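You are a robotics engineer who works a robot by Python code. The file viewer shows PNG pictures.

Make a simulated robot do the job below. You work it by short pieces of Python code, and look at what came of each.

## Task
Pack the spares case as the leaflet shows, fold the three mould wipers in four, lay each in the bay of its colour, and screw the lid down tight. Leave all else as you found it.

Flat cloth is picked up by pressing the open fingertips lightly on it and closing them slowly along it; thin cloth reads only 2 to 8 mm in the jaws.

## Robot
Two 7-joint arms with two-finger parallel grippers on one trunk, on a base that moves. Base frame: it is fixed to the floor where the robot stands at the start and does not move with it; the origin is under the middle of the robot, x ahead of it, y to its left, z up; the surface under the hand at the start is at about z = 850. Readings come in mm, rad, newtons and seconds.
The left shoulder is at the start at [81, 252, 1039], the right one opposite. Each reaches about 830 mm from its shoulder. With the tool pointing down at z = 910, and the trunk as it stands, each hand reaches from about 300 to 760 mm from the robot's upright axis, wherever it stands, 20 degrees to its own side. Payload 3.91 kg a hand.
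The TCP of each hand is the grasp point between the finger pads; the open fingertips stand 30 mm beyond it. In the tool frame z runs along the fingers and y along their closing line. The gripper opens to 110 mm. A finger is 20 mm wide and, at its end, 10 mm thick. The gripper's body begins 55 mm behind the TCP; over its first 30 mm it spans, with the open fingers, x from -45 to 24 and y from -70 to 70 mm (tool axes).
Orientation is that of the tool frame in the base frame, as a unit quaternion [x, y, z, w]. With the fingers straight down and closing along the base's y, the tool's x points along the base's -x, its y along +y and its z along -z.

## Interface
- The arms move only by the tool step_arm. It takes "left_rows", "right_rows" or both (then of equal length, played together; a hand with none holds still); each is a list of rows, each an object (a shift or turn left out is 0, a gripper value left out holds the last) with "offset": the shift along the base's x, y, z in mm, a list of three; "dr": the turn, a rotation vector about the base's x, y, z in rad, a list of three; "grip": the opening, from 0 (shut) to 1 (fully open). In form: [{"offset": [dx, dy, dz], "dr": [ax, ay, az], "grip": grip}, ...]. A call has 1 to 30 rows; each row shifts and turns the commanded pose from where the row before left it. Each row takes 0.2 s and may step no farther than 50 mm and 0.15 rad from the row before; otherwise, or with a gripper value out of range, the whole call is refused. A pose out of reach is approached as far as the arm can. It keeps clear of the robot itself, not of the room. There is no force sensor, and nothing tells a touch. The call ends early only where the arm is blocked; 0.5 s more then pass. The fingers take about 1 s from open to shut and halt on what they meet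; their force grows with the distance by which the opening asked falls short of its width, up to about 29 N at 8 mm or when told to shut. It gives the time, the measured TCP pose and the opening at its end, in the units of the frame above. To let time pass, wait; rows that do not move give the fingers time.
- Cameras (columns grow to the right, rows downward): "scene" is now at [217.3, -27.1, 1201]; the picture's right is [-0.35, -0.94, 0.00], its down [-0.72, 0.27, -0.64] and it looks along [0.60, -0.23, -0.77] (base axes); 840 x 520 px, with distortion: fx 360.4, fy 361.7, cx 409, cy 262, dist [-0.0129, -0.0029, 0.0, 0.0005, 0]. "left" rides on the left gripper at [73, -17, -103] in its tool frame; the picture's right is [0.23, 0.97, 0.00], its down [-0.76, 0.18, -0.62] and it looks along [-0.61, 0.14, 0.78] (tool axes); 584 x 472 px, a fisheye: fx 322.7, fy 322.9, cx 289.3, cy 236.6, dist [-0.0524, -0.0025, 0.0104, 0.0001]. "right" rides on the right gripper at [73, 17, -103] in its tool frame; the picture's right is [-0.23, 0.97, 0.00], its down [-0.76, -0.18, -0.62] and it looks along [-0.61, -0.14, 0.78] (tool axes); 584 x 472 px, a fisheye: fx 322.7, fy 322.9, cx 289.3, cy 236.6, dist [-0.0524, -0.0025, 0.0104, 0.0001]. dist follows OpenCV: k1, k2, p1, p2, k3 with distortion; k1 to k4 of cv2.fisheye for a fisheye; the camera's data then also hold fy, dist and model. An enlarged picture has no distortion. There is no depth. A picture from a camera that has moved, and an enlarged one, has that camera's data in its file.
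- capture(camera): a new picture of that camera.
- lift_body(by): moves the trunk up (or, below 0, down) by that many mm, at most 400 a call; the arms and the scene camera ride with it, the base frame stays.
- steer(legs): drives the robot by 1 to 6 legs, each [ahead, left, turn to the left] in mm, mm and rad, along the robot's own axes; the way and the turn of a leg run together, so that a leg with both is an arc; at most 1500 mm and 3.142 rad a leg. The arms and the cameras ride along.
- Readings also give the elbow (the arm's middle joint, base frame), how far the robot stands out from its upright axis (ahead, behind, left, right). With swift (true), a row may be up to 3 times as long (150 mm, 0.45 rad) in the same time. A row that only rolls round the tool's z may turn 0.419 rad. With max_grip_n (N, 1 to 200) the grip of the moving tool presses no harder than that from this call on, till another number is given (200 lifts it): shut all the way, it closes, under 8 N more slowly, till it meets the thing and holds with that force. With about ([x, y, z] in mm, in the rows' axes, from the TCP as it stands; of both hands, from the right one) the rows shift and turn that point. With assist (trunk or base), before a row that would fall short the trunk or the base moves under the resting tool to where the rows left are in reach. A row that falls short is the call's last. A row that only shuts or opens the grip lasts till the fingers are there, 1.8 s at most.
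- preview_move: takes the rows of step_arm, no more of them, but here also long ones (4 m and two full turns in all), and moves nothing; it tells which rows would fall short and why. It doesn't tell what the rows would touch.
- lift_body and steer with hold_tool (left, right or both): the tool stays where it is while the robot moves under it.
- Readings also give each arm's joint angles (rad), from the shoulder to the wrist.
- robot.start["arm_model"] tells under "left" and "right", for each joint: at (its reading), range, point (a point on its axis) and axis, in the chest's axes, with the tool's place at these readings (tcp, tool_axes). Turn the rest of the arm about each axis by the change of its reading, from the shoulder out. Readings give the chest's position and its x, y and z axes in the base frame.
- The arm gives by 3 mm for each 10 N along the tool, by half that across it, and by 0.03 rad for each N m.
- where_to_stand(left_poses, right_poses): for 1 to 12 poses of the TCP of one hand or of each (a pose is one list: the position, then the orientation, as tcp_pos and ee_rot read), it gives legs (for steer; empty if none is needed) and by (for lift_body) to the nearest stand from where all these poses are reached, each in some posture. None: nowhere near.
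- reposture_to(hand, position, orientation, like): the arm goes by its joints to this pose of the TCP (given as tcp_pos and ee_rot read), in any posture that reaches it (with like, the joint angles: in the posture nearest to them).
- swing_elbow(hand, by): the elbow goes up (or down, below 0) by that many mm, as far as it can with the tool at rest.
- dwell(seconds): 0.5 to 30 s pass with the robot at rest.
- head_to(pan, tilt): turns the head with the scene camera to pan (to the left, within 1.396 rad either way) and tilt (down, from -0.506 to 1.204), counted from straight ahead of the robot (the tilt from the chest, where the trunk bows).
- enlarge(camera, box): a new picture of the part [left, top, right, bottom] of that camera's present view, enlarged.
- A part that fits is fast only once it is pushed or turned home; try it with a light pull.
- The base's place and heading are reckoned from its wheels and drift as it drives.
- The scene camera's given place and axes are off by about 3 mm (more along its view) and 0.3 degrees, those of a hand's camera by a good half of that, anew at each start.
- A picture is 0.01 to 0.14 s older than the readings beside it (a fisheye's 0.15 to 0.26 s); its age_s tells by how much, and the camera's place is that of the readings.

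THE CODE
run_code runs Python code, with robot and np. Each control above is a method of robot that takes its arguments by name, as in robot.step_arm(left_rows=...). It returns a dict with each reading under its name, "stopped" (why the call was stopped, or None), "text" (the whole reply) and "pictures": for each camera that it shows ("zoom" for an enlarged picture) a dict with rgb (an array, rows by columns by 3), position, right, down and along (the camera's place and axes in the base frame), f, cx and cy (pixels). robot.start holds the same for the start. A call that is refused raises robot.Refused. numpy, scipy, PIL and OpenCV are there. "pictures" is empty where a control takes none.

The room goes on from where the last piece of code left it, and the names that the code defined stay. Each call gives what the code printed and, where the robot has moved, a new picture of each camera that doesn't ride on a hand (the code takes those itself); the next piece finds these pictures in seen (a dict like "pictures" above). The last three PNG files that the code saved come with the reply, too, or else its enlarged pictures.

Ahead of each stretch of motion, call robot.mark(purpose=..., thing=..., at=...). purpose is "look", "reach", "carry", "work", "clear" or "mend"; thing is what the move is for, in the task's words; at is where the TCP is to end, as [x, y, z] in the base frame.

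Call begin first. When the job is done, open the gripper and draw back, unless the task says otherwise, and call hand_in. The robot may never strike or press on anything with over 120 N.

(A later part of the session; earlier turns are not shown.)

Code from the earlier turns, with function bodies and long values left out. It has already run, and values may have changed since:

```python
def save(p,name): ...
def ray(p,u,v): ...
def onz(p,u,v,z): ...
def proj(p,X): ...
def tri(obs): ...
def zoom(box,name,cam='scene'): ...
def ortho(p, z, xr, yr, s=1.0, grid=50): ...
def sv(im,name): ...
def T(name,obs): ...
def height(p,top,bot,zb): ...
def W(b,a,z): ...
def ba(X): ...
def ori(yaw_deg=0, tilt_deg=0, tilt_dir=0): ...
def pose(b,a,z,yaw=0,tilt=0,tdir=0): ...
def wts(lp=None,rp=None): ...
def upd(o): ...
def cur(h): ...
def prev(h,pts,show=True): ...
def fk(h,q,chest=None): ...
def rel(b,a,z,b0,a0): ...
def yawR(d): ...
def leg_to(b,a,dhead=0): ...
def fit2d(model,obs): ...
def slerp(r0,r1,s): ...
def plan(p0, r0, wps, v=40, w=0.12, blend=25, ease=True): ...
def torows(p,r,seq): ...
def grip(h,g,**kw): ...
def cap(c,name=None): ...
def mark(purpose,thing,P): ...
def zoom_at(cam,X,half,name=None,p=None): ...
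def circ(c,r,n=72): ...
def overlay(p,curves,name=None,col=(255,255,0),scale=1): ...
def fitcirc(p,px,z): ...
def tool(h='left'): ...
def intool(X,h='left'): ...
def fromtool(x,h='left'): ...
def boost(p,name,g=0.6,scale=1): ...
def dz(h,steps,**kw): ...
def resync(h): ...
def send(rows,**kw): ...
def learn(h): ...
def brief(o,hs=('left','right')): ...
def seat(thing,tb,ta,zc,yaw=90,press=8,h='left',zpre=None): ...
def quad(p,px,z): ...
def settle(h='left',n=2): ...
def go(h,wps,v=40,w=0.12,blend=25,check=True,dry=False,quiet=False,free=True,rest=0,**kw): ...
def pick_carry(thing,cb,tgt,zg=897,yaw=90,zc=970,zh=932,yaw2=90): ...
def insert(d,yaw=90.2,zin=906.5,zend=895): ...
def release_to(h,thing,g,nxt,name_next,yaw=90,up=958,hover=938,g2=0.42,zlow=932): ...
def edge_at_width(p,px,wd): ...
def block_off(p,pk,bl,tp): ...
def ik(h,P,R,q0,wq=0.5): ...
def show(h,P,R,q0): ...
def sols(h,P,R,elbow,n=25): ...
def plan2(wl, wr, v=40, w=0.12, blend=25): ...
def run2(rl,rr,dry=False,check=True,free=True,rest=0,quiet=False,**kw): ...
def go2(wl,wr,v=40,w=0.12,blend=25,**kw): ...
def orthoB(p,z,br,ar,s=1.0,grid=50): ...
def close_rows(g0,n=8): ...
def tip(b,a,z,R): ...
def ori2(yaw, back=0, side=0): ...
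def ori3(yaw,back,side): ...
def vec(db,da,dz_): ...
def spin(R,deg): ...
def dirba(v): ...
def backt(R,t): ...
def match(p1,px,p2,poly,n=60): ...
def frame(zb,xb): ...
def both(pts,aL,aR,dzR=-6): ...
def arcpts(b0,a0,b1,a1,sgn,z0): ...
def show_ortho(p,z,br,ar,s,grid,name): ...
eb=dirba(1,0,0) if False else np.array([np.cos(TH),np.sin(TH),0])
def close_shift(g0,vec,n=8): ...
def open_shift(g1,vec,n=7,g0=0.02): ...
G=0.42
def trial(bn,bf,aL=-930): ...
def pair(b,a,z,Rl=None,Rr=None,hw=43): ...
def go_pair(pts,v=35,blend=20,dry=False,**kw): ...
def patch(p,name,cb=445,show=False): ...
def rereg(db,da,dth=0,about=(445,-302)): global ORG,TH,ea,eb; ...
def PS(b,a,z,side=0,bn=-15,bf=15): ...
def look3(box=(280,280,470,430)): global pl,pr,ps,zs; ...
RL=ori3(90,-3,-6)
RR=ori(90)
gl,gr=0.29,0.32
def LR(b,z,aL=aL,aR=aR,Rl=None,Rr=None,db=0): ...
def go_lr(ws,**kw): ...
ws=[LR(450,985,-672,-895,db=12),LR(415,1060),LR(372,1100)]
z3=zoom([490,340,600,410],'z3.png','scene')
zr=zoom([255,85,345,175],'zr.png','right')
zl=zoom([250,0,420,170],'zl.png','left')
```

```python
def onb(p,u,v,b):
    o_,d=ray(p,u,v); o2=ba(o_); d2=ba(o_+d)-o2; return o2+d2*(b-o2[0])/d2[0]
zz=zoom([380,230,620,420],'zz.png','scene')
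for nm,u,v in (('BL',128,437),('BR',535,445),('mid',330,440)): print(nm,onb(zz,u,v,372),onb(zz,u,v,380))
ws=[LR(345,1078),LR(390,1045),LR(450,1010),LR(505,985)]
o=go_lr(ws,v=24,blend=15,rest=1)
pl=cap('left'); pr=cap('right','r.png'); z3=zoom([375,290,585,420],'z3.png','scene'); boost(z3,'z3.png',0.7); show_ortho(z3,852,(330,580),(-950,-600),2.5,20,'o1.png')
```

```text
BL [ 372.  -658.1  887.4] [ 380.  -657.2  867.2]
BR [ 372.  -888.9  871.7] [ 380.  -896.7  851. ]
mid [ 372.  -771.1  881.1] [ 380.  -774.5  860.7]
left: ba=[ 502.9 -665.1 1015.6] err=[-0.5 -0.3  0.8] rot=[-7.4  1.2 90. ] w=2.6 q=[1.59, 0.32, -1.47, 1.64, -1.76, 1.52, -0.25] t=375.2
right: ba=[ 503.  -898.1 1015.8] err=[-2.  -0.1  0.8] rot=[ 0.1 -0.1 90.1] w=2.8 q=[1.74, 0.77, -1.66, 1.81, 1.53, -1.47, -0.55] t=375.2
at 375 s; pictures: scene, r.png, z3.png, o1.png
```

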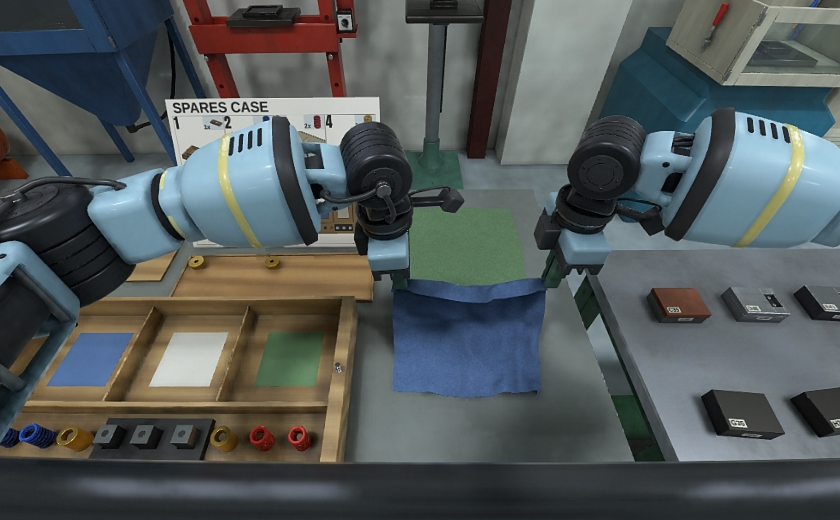

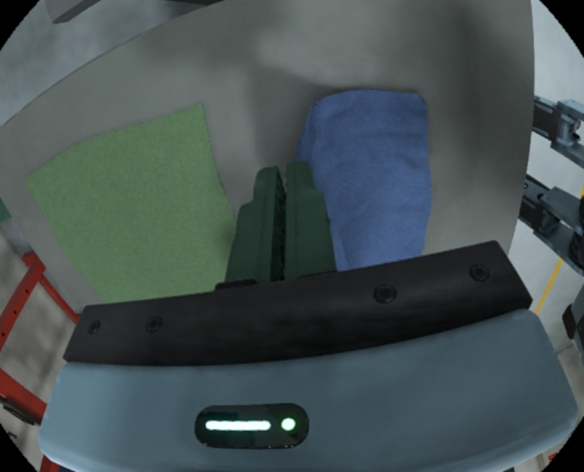

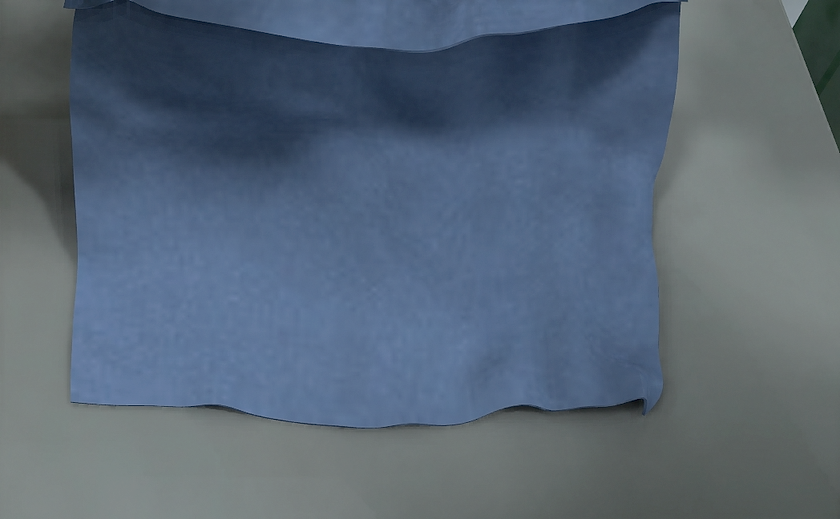

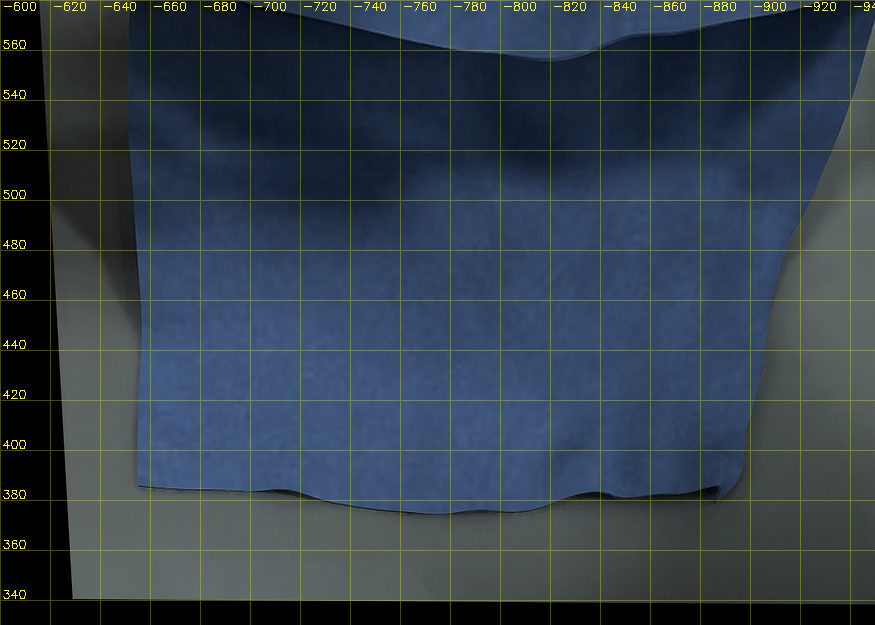

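```python
aL,aR=-668,-905
ws=[LR(516,958,aL,-902),LR(514,936,aL,aR),LR(482,928,aL,aR),LR(452,903,aL,aR),LR(438,878,aL,aR)]
o=go_lr(ws,v=20,blend=12,rest=1)
pl=cap('left','l.png'); pr=cap('right','r.png'); z3=zoom([375,290,585,420],'z3.png','scene'); show_ortho(z3,852,(330,580),(-950,-600),2.5,20,'z3.png')
```

```text
left: ba=[ 436.6 -664.7  908. ] err=[0.2 0.2 0.2] rot=[-7.4  1.2 90.1] w=2.6 q=[1.41, 0.35, -1.61, 1.8, -1.98, 1.39, -0.08] t=377.4
right: ba=[ 438.8 -906.   908.1] err=[ 0.8 -1.   0.1] rot=[ 0.  -0.1 89.9] w=2.8 q=[1.56, 0.86, -1.77, 1.97, 1.29, -1.3, -0.41] t=377.4
at 377 s; pictures: scene, l.png, r.png, z3.png
```

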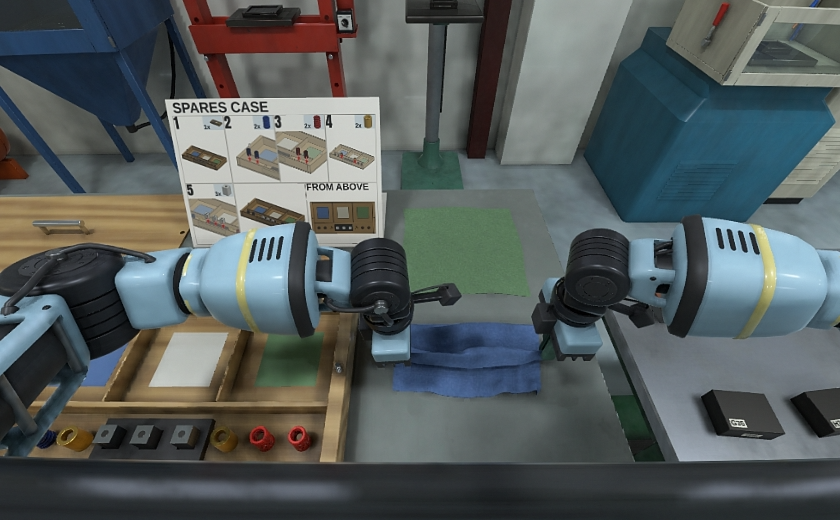

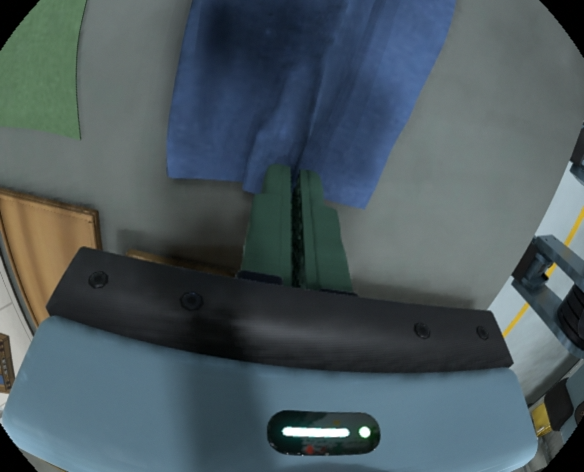

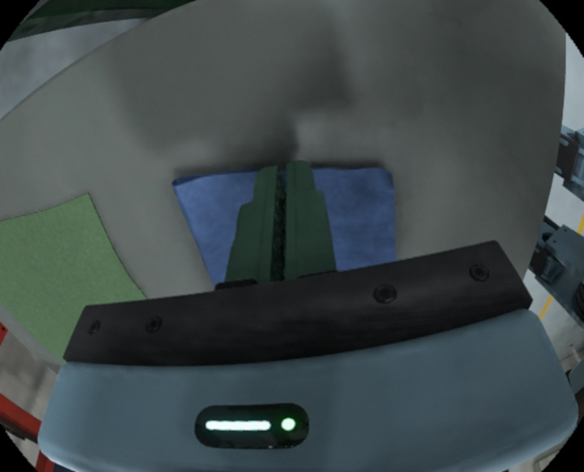

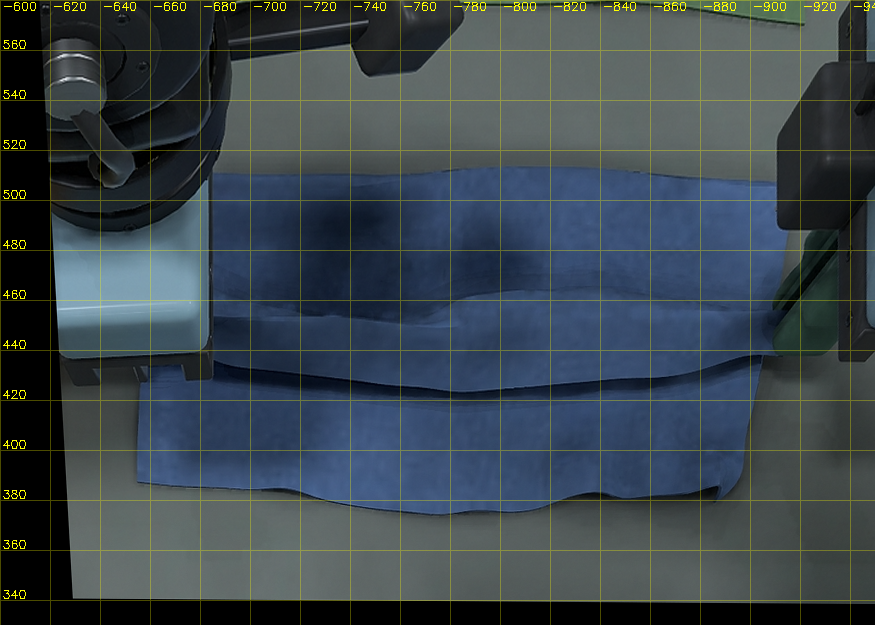

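```python
o=go2([tip(427,-668,860,RL),tip(425.5,-668,852.8,RL)],[tip(428,-904,860,RR),tip(426.5,-904,852,RR)],v=10,w=0.1,blend=3,free=False,check=False)
o=run2(open_shift(0.33,-eb*17),open_shift(0.35,-eb*18),check=False,free=False,rest=1)
RN=ori2(0,-15); RF=ori2(180,15)
# on toward the strip's left end: left hand far, right hand near
wl=[tip(409,-668,885,RL),tip(440,-660,930,ori3(125,6,-6))+(G,),tip(490,-688,925,RF)]
wr=[tip(409,-904,885,RR),tip(402,-860,930,ori3(50,-10,0))+(G,),tip(402,-790,925,RN)]
rl,rr=plan2(wl,wr,v=30,w=0.145,blend=20); print(len(rl))
run2(rl,rr,dry=True)
```

```text
left: ba=[ 423.7 -665.4  884. ] err=[-0.3 -0.5  1.4] rot=[-7.4  1.1 90.1] w=2.6 q=[1.37, 0.35, -1.64, 1.8, -2.04, 1.36, -0.06] t=378.7
right: ba=[ 427.4 -905.8  882.8] err=[ 0.9 -1.8  0.8] rot=[ 0.1 -0.2 90.1] w=2.8 q=[1.5, 0.85, -1.79, 1.97, 1.23, -1.26, -0.39] t=378.7
left: ba=[ 407.7 -665.7  884.3] err=[ 0.8 -0.9  1.7] rot=[-7.5  1.2 90.1] w=36.2 q=[1.36, 0.36, -1.65, 1.86, -2.06, 1.37, -0.02] t=380.6
right: ba=[ 409.8 -905.5  882.9] err=[ 1.3 -1.5  0.9] rot=[ 0.  -0.4 89.9] w=38.0 q=[1.49, 0.87, -1.8, 2.04, 1.2, -1.27, -0.34] t=380.6
14
14 rows; PREVIEW: every row is in reach
at 381 s; pictures: scene
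```

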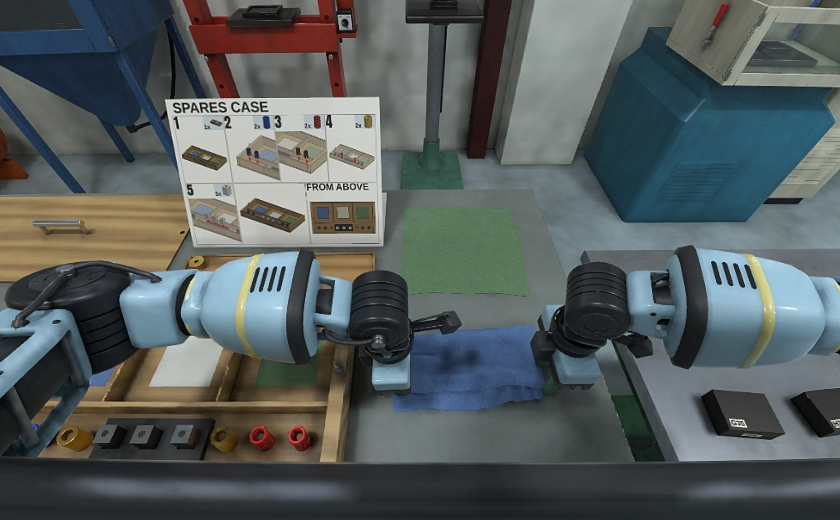

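```python
pl=cap('left'); pr=cap('right'); z3=zoom([375,300,585,430],'z3.png','scene'); show_ortho(z3,853,(330,540),(-950,-600),2.5,20,'z3.png')
z1=zoom_at('left',W(405,-668,853),110,'z1.png',pl); z2=zoom_at('right',W(405,-900,853),110,'z2.png',pr); boost(z1,'z1.png',0.7); boost(z2,'z2.png',0.7)
```

```text
at 381 s; pictures: z3.png, z1.png, z2.png
```

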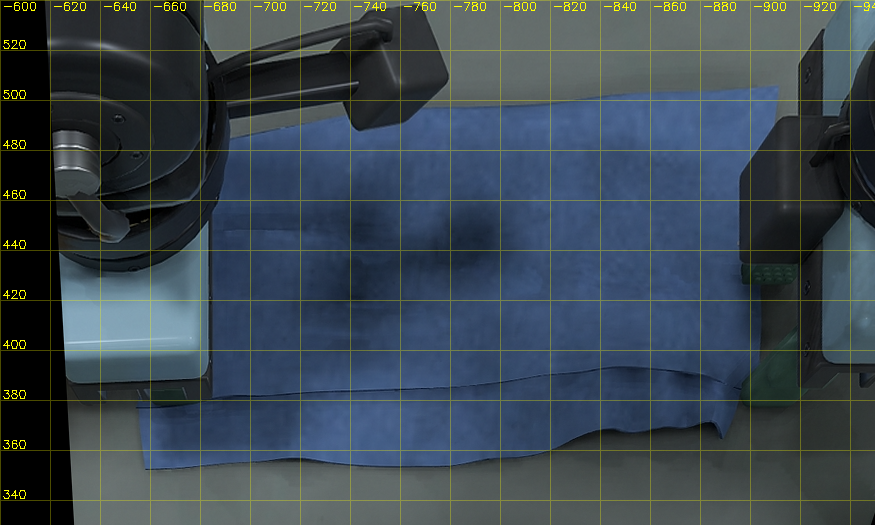

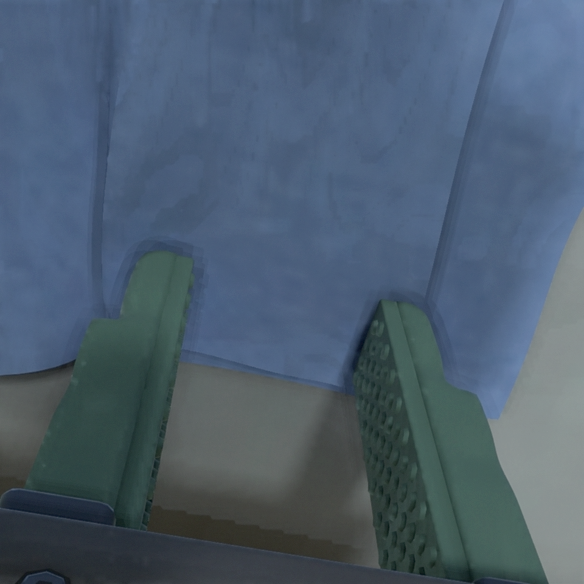

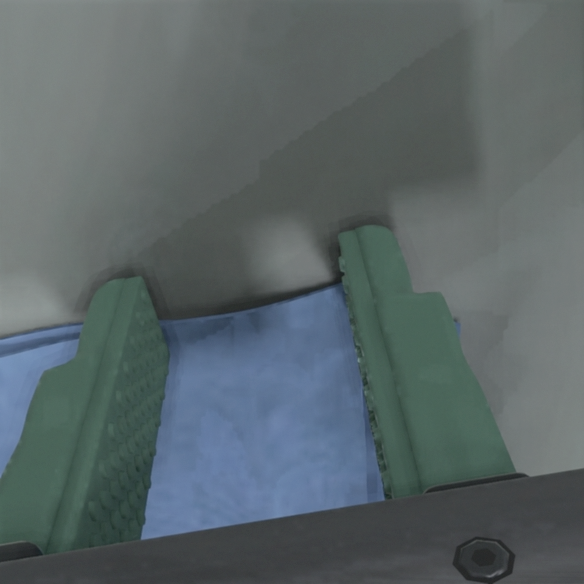

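```python
RR1=ori3(90,-1.5,0)
o=go('right',[tip(408.7,-904,852.3,RR1)],v=10,free=False,check=False,quiet=True)
o=run2(close_shift(0.33,eb*17),close_shift(0.35,eb*18),check=False,free=False,rest=1)
pl=cap('left'); pr=cap('right'); z3=zoom([375,300,585,430],'z3.png','scene'); show_ortho(z3,853,(330,540),(-950,-600),2.5,20,'z3.png')
z1=zoom_at('left',W(420,-668,853),110,'z1.png',pl); z2=zoom_at('right',W(420,-900,853),110,'z2.png',pr); boost(z1,'z1.png',0.7); boost(z2,'z2.png',0.7)
```

```text
left: ba=[ 424.5 -665.5  884.1] err=[ 0.5 -0.6  1.5] rot=[-7.1  1.5 89.8] w=3.5 q=[1.38, 0.35, -1.65, 1.8, -2.02, 1.35, -0.07] t=383.0
right: ba=[ 427.2 -905.7  884.6] err=[ 1.3 -1.7  2.3] rot=[-0.9 -1.2 89.9] w=2.3 q=[1.49, 0.86, -1.78, 1.99, 1.2, -1.26, -0.36] t=383.0
at 383 s; pictures: scene, z3.png, z1.png, z2.png
```

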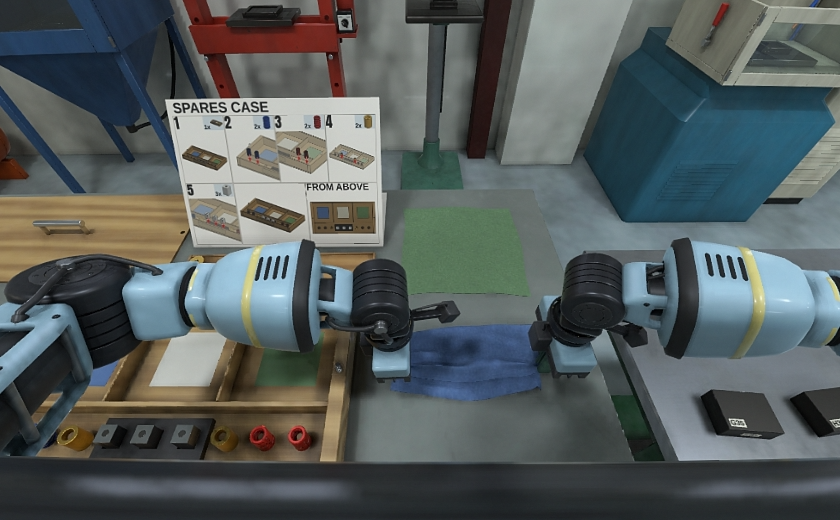

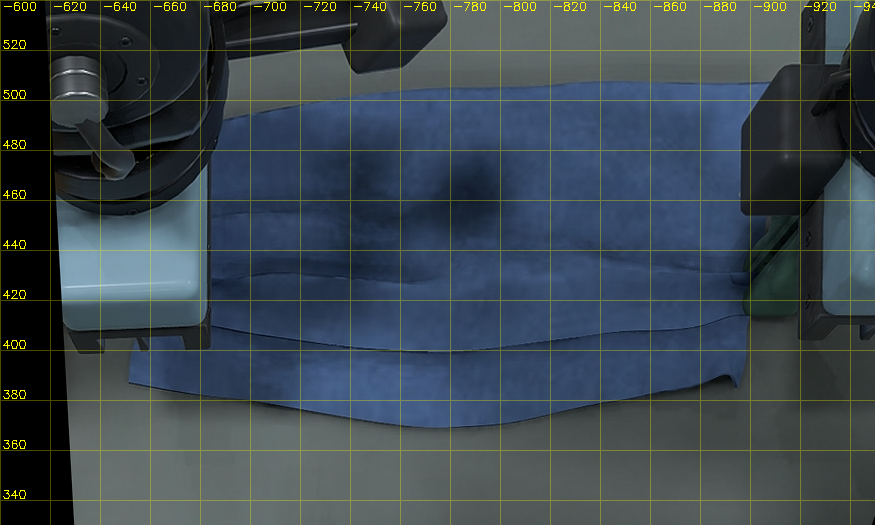

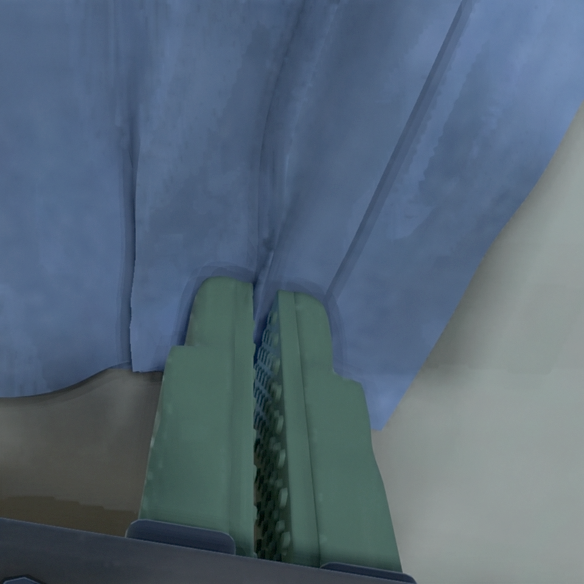

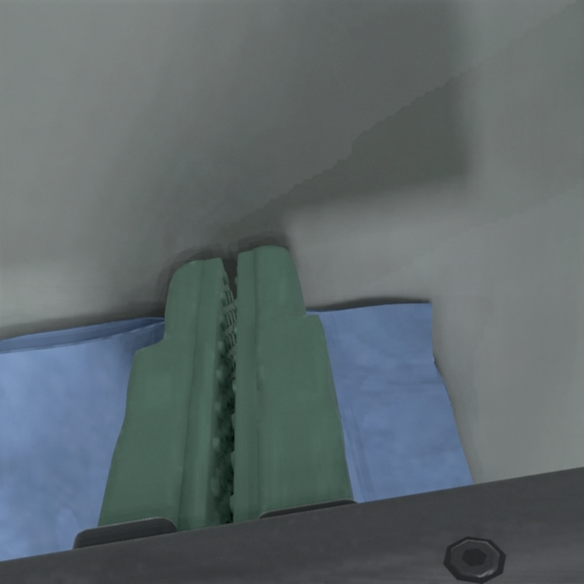

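```python
o=go2([tip(425,-668,874,RL)],[tip(426,-904,874,RR)],v=12,w=0.1,blend=3,rest=1)
pl=cap('left'); pr=cap('right'); z3=zoom([375,310,565,420],'z3.png','scene'); boost(z3,'z3.png',0.7)
z1=zoom_at('left',W(420,-668,860),110,'z1.png',pl); z2=zoom_at('right',W(420,-900,860),110,'z2.png',pr); boost(z1,'z1.png',0.7); boost(z2,'z2.png',0.7)
```

```text
left: ba=[ 423.5 -664.4  903.8] err=[0.1 0.4 0. ] rot=[-7.1  1.5 89.8] w=3.5 q=[1.4, 0.36, -1.63, 1.83, -1.99, 1.38, -0.06] t=384.3
right: ba=[ 425.3 -904.6  903.6] err=[-0.7 -0.6 -0.4] rot=[-0.1 -0.3 89.9] w=1.9 q=[1.55, 0.87, -1.79, 2.01, 1.27, -1.29, -0.37] t=384.3
at 384 s; pictures: scene, z3.png, z1.png, z2.png
```

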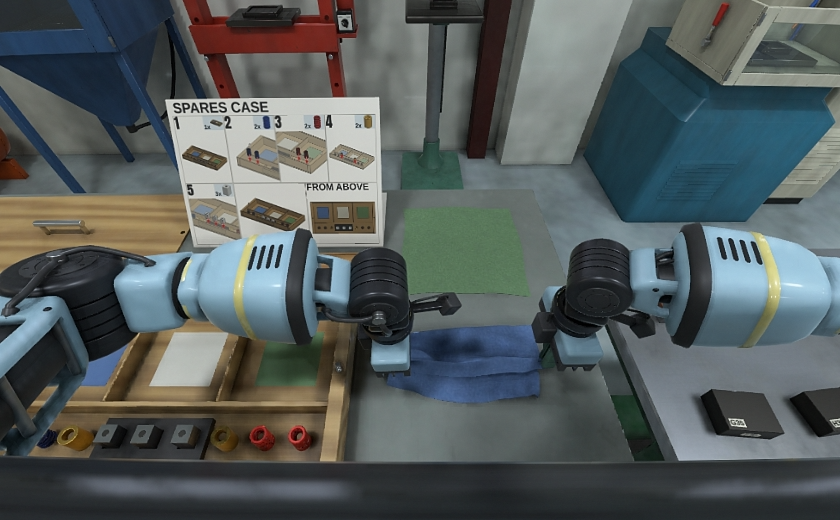

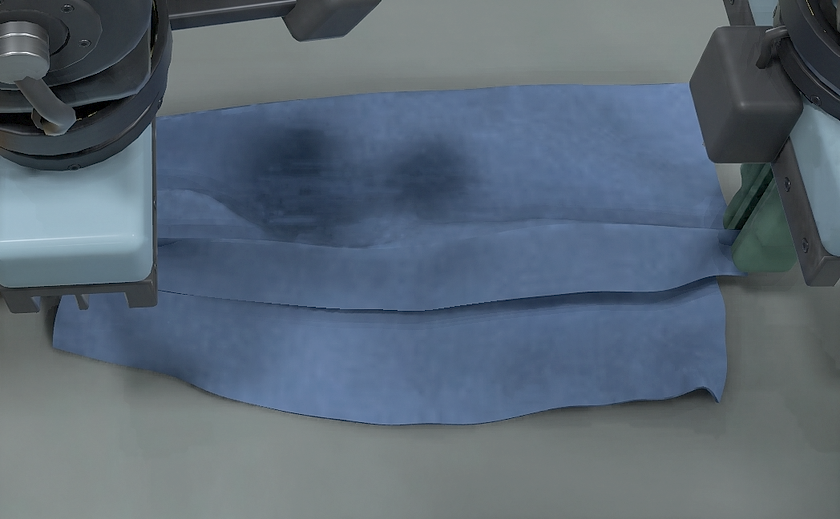

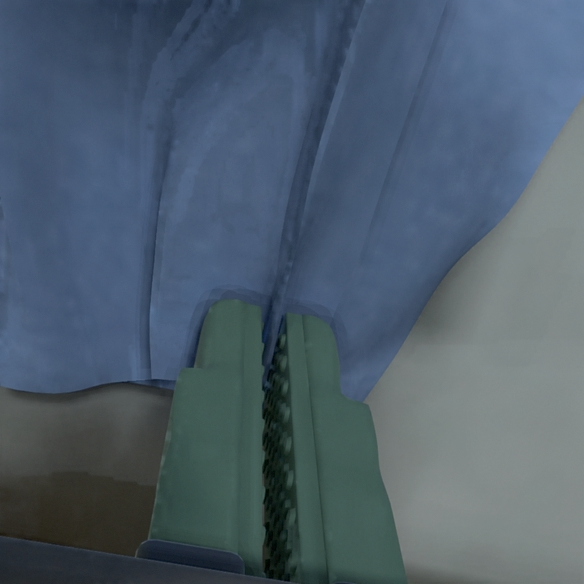

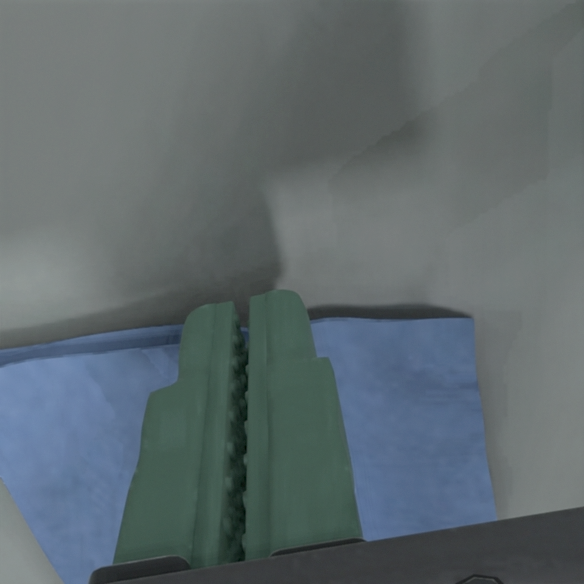

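```python
o=go2([tip(425,-668,860,RL),tip(425.5,-668,853,RL)],[tip(425,-904,862,RR),tip(424.5,-904,856.3,RR)],v=10,w=0.1,blend=3,free=False,check=False)
o=run2(open_shift(0.31,-eb*15),open_shift(0.42,-eb*22),check=False,free=False,rest=1)
pl=cap('left'); pr=cap('right'); z3=zoom([375,300,585,430],'z3.png','scene'); show_ortho(z3,853,(330,540),(-950,-600),2.5,20,'z3.png')
z1=zoom_at('left',W(405,-668,853),110,'z1.png',pl); z2=zoom_at('right',W(405,-900,853),110,'z2.png',pr); boost(z1,'z1.png',0.7); boost(z2,'z2.png',0.7)
```

```text
left: ba=[ 424.8 -665.   884.2] err=[ 0.9 -0.2  1.4] rot=[-7.4  1.2 89.9] w=3.5 q=[1.37, 0.35, -1.65, 1.79, -2.02, 1.35, -0.07] t=385.3
right: ba=[ 424.7 -904.8  887.4] err=[ 0.2 -0.8  1.1] rot=[-0.2 -0.3 89.9] w=1.9 q=[1.51, 0.85, -1.8, 1.99, 1.23, -1.26, -0.37] t=385.3
left: ba=[ 409.  -666.1  884.4] err=[ 0.  -1.3  1.6] rot=[-7.8  1.3 90.2] w=34.3 q=[1.36, 0.36, -1.66, 1.85, -2.05, 1.36, -0.02] t=387.0
right: ba=[ 402.2 -905.2  886.3] err=[-0.3 -1.2  0. ] rot=[ 0.4  0.  90.1] w=45.8 q=[1.5, 0.88, -1.81, 2.06, 1.21, -1.27, -0.33] t=387.0
at 387 s; pictures: scene, z3.png, z1.png, z2.png
```

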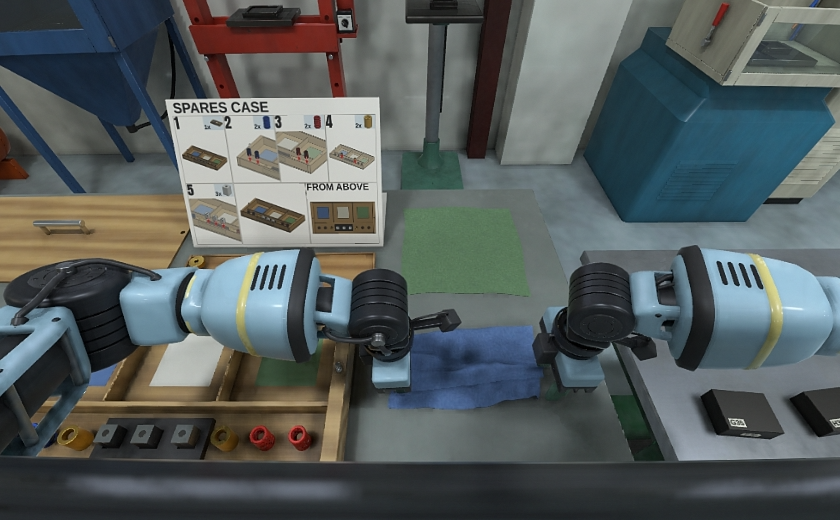

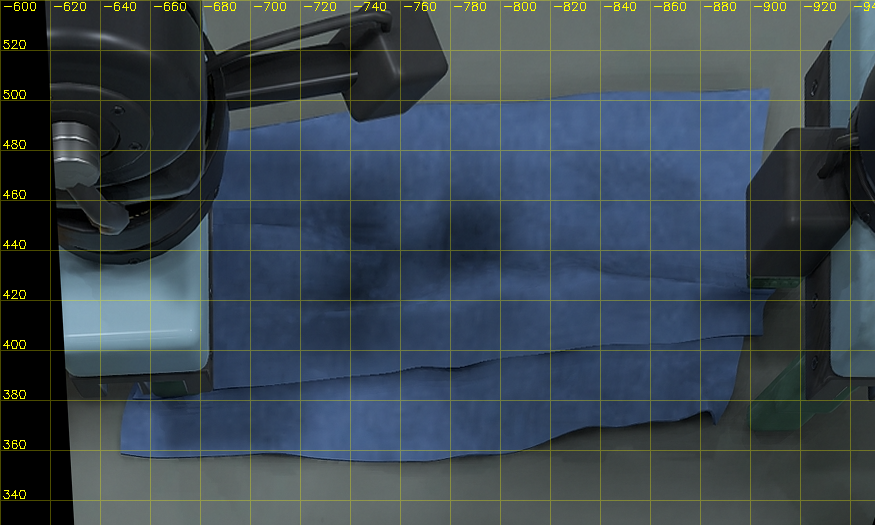

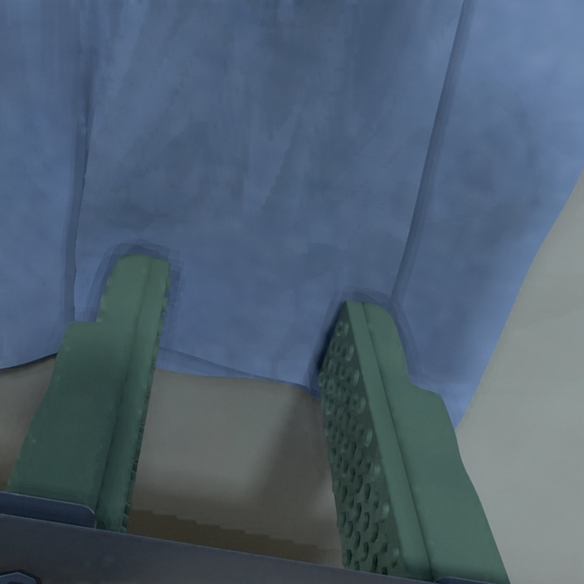

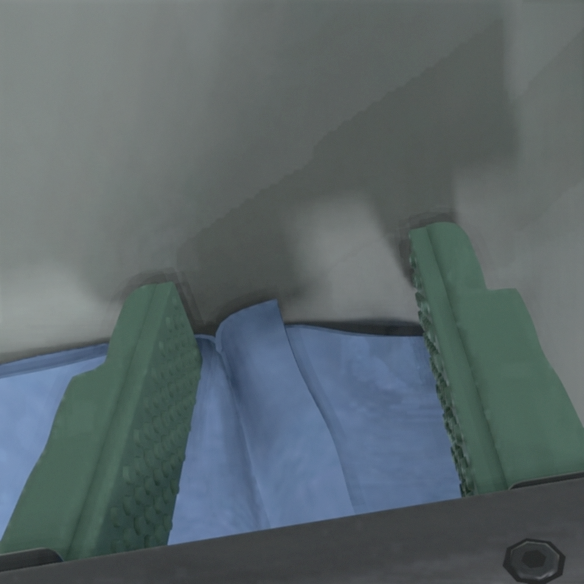

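```python
RR2=ori3(90,0.7,0)
o=go('right',[tip(404,-903,872,RR)+(0.42,),tip(419,-891,872,RR2)+(0.13,)],v=10,blend=3,rest=2,quiet=True)
o=go('right',[tip(420,-890,850.5,RR2)],v=8,free=False,check=False,rest=1)
o=send({'right':open_shift(0.42,-eb*16,7,0.13)+[{'offset':[0,0,0]}]}); brief(o,('right',))
pr=cap('right'); z3=zoom([375,300,585,430],'z3.png','scene'); show_ortho(z3,853,(330,540),(-950,-600),2.5,20,'z3.png')
z2=zoom_at('right',W(405,-890,853),110,'z2.png',pr); boost(z2,'z2.png',0.7)
```

```text
right: ba=[ 420.8 -890.9  882.2] err=[ 0.4 -0.9  1.7] rot=[ 0.6  0.4 89.9] w=13.7 q=[1.49, 0.82, -1.78, 1.98, 1.23, -1.28, -0.35] t=389.7
right: ba=[ 406.7 -890.5  881.8] err=[ 2.3 -0.5  1.3] rot=[ 0.5  0.2 90.2] w=46.4 q=[1.48, 0.84, -1.79, 2.03, 1.2, -1.28, -0.31] t=391.4
at 391 s; pictures: scene, z3.png, z2.png
```

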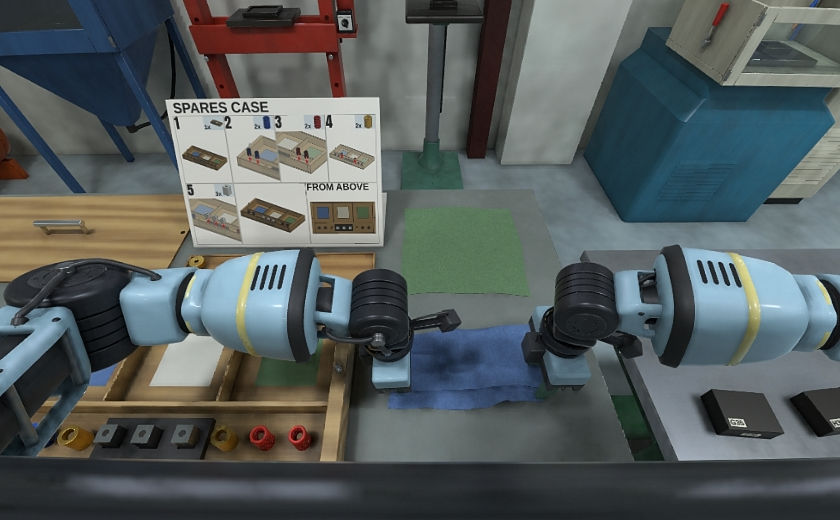

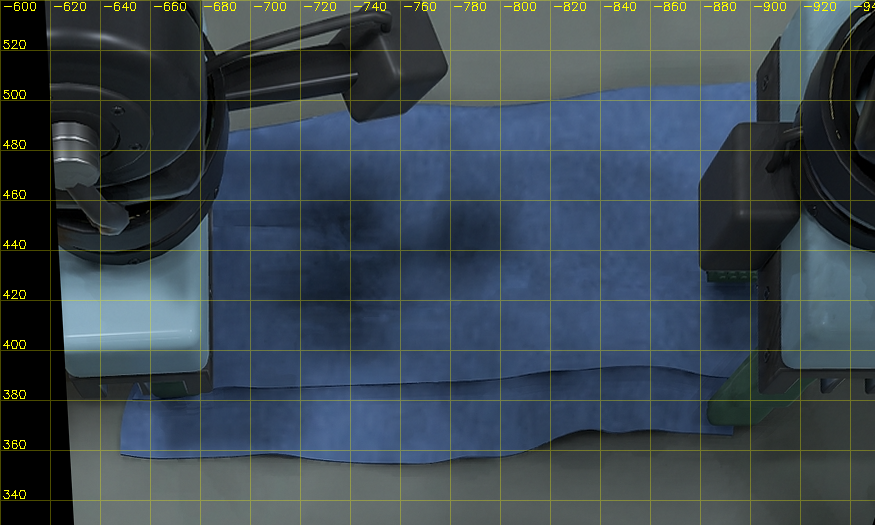

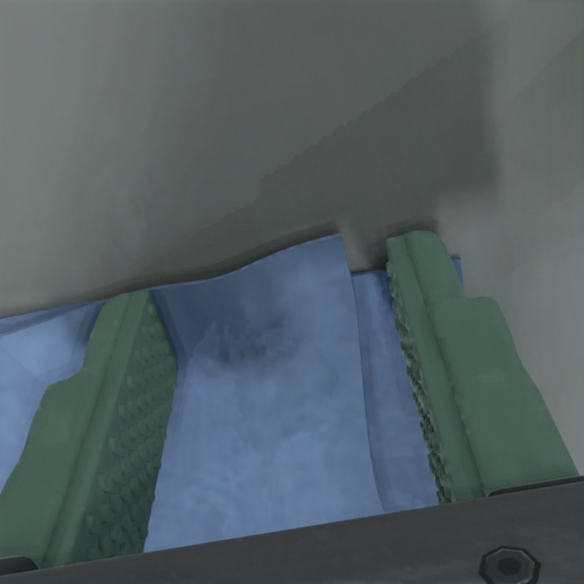

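```python
show_ortho(z2,853,(350,460),(-930,-850),5,10,'o3.png')
print(ba(onz(z2,341,235,853)),ba(onz(z2,341,235,857)),ba(onz(z2,460,257,852)),ba(onz(z2,358,272,852)),ba(onz(z2,225,275,853)))
print(ba(onz(z3,*proj(z3,W(389,-900,853))[0],853)))
```

```text
[ 391.7 -905.5  853. ] [ 391.7 -907.2  857. ] [ 369.8 -895.2  852. ] [ 389.8 -896.6  852. ] [ 415.5 -902.5  853. ]
[ 389. -900.  853.]
at 391 s; pictures: o3.png
```

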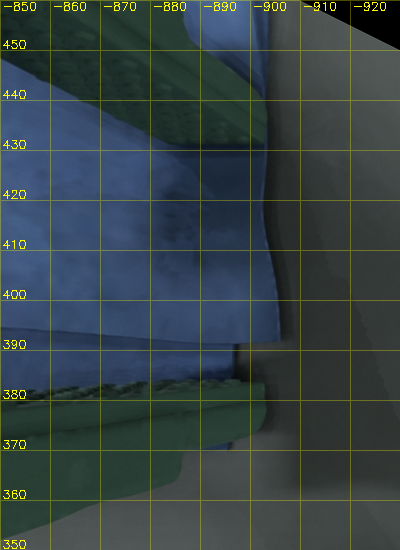

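```python
RR3=ori3(90,3,0)
o=go('right',[tip(403,-892,866,RR2),tip(373,-908.5,866,RR3)],v=14,blend=4,quiet=True)
o=go('right',[tip(372.5,-908.5,849.8,RR3)],v=8,free=False,check=False,rest=1)
o=go('right',[tip(354,-906,849.8,RR3)],v=5,free=False,check=False,rest=1)
pr=cap('right'); z3=zoom([375,300,585,430],'z3.png','scene'); show_ortho(z3,853,(330,540),(-950,-600),2.5,20,'z3.png')
z2=zoom_at('right',W(380,-895,853),110,'z2.png',pr); boost(z2,'z2.png',0.7)
```

```text
right: ba=[ 374.6 -909.2  881.8] err=[ 0.5 -0.7  2. ] rot=[ 1.9  2.2 90.2] w=46.0 q=[1.48, 0.92, -1.82, 2.12, 1.2, -1.28, -0.3] t=393.9
right: ba=[ 356.6 -905.9  882.5] err=[1.  0.1 2.7] rot=[ 1.5  2.3 90.2] w=46.6 q=[1.46, 0.93, -1.83, 2.18, 1.17, -1.3, -0.25] t=395.3
at 395 s; pictures: scene, z3.png, z2.png
```

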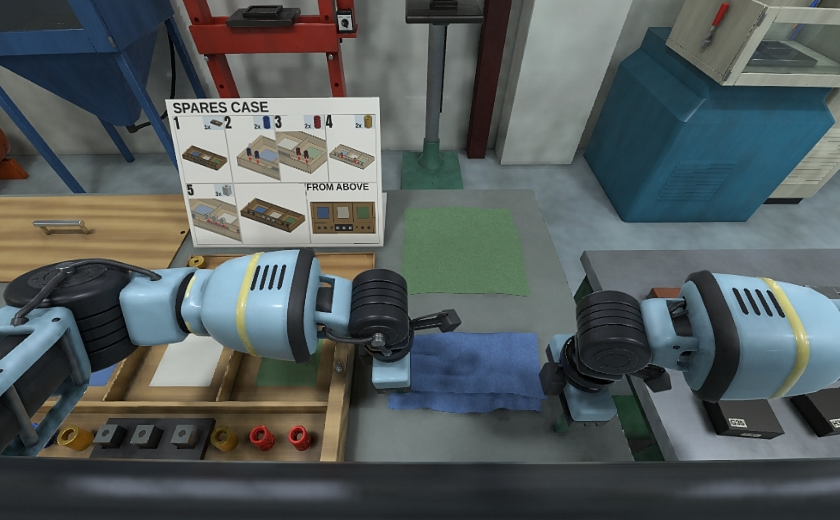

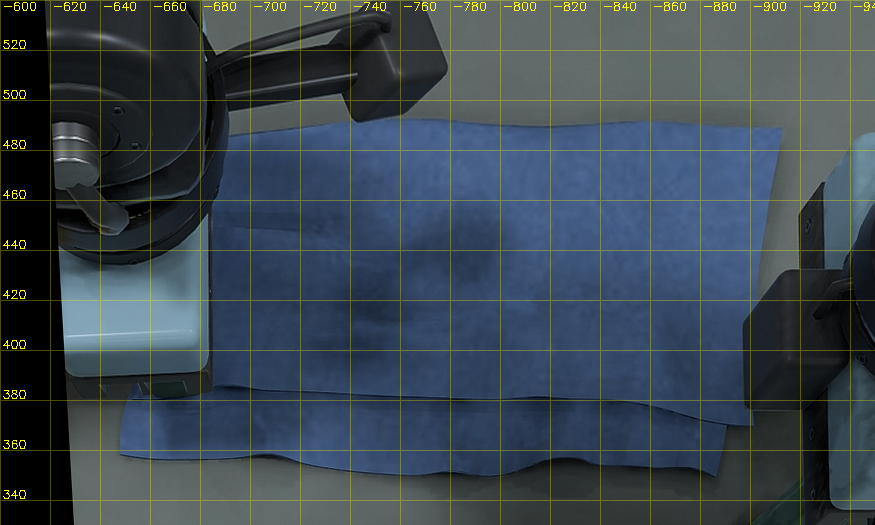

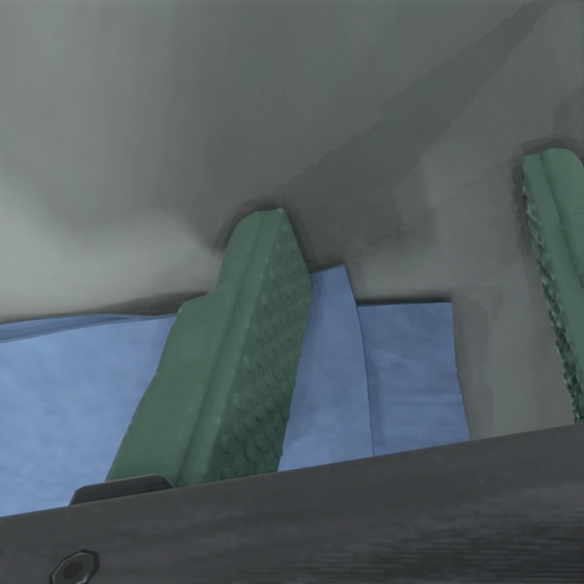

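```python
G=0.37
def plan_end(aG,bn,bf,tn=-15,tf=15):
    Rn,Rf=ori2(0,tn),ori2(180,tf)
    wl=[tip(409,-668,885,RL),tip(395,-720,925,ori3(50,-10,-3))+(G,),tip(bn,aG+60,915,ori2(10,tn)),tip(bn,aG,885,Rn),tip(bn,aG,864,Rn)]
    wr=[tip(356,-906,885,RR3),tip(430,-910,925,ori3(125,8,0))+(G,),tip(bf,aG-15,915,ori2(172,tf)),tip(bf,aG,885,Rf),tip(bf,aG,864,Rf)]
    return wl,wr,Rn,Rf
for tn,tf in ((-15,15),(-12,18)):
    wl,wr,Rn,Rf=plan_end(-860,392,468,tn,tf)
    rl,rr=plan2(wl+[tip(392,-860,850,Rn)],wr+[tip(468,-860,850,Rf)],v=30,w=0.145,blend=15)
    print(len(rl),robot.preview_move(left_rows=rl[:30],right_rows=rr[:30])['text'][:400])
```

```text
16 every row is in reach
16 every row is in reach
at 395 s; pictures: scene
```

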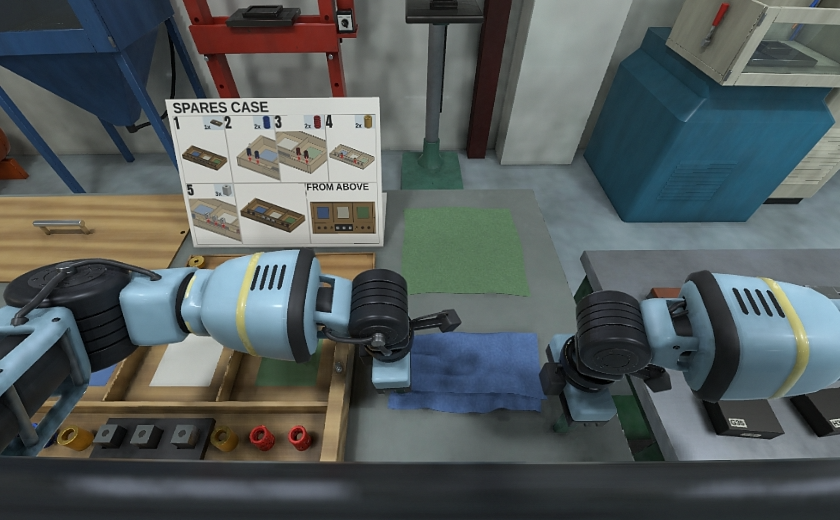

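```python
wl,wr,RN,RF=plan_end(-861,392,468)
mark('reach','blue wiper',tip(430,-861,852,RN)[0])
o=go2(wl,wr,v=30,w=0.145,blend=15,rest=1)
pl=cap('left'); pr=cap('right')
show_ortho(pl,854,(330,530),(-950,-630),2.5,20,'o2.png'); show_ortho(pr,854,(330,530),(-950,-630),2.5,20,'o3.png'); boost(pl,'l.png',0.7)
```

```text
left: ba=[ 386.5 -860.2  894.3] err=[2.3 0.8 1.3] rot=[  2.4 -14.8  -0. ] w=40.7 q=[1.43, -0.31, -1.78, 1.34, -2.12, 1.45, -1.38] t=399.5
right: ba=[ 477.2 -861.5  893.3] err=[ 1.4 -0.5  0.3] rot=[ 23.3   4.  178.3] w=40.2 q=[1.53, 0.58, -1.74, 1.55, 1.6, -1.42, -2.18] t=399.5
at 400 s; pictures: scene, o2.png, o3.png, l.png
```

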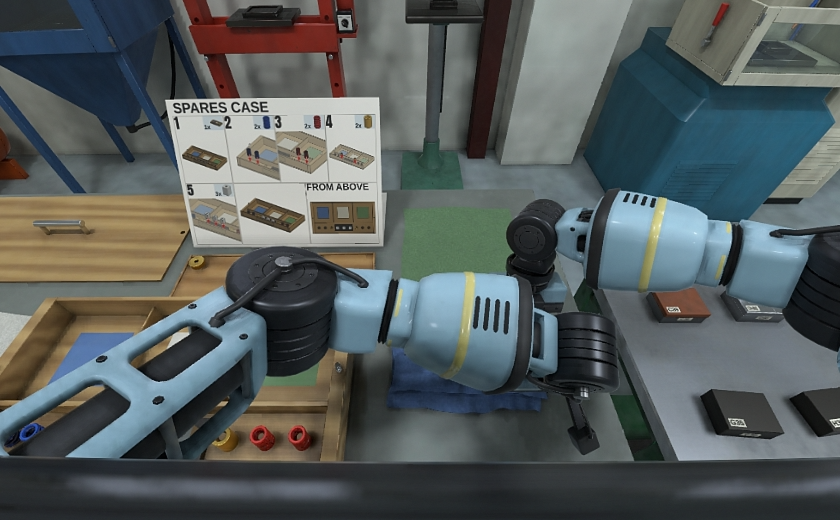

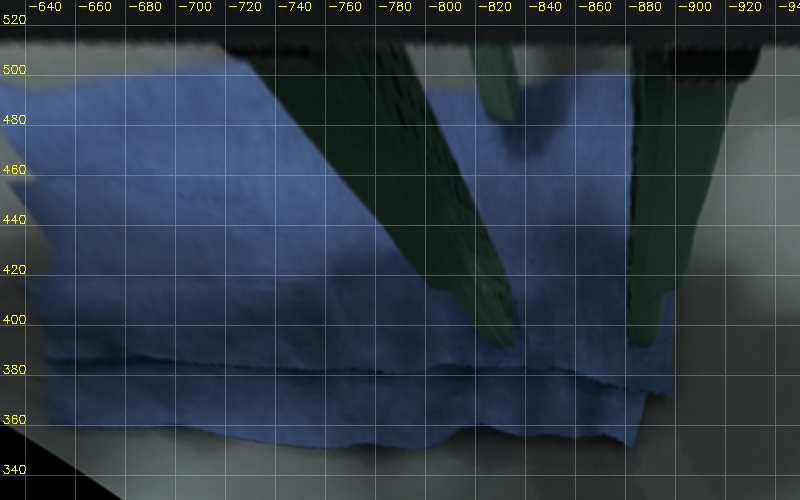

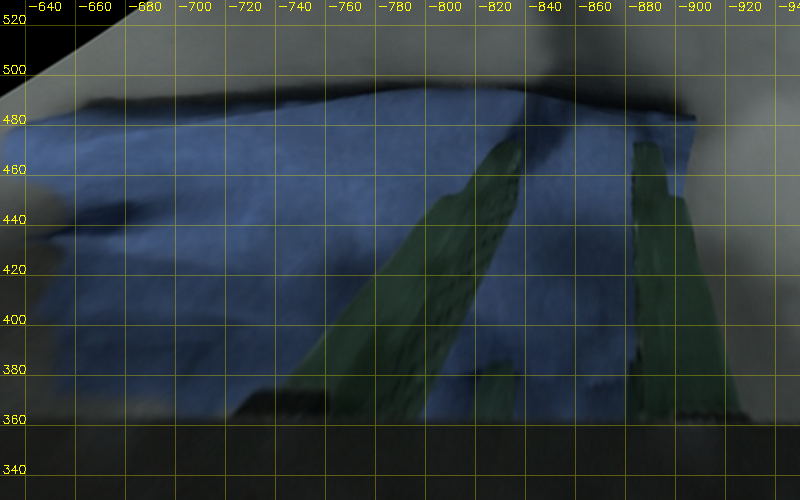

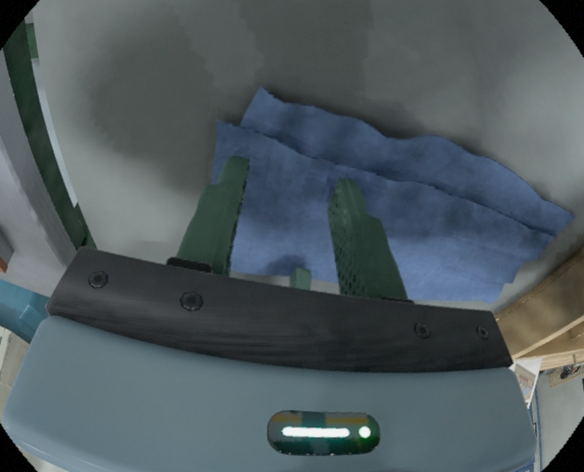

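```python
o=go2([tip(396,-859,851.8,RN)],[tip(470,-860,851.5,RF)],v=8,blend=1,free=False,check=True,rest=1,quiet=True)
o=run2(close_rows(G),close_rows(G),check=False,free=False)
HW=37
def pair(b,a,z,Rl=None,Rr=None): return tip(b-HW,a,z,Rl or RN),tip(b+HW,a,z,Rr or RF)
mark('carry','blue wiper',tip(450,-130,870,RN)[0])
o=go_pair([(433,-858,875),(437,-825,960),(447,-755,1050),(455,-690,1125)],v=32,rest=3)
pl=cap('left'); pr=cap('right')
zs=zoom([350,250,470,410],'zs.png','scene'); zl=zoom([230,0,400,185],'zl.png','left'); zr=zoom([220,35,360,190],'zr.png','right')
for z,n in ((zs,'zs.png'),(zl,'zl.png'),(zr,'zr.png')): boost(z,n,0.7)
```

```text
left: ba=[ 388.4 -859.3  883.6] err=[ 0.1 -0.3  2.8] rot=[  2.2 -15.2  -0. ] w=6.1 q=[1.42, -0.3, -1.8, 1.34, -2.14, 1.42, -1.38] t=408.5
right: ba=[ 477.1 -860.8  883.6] err=[-0.7 -0.8  3.1] rot=[ -23.    -3.8 -178.3] w=2.8 q=[1.53, 0.57, -1.76, 1.54, 1.59, -1.4, -2.19] t=408.5
left: ba=[ 411.6 -689.6 1155.5] err=[1.4 0.4 1.5] rot=[  2.2 -15.2  -0. ] w=3.0 q=[1.92, 0.23, -1.43, 1.96, -1.63, 1.72, -1.41] t=411.6
right: ba=[ 499.  -690.2 1156. ] err=[-0.7 -0.2  2. ] rot=[ -23.    -3.6 -178.2] w=2.8 q=[1.93, 0.15, -1.53, 1.27, 1.95, -1.79, -1.98] t=411.6
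at 414 s; pictures: scene, zs.png, zl.png, zr.png
```

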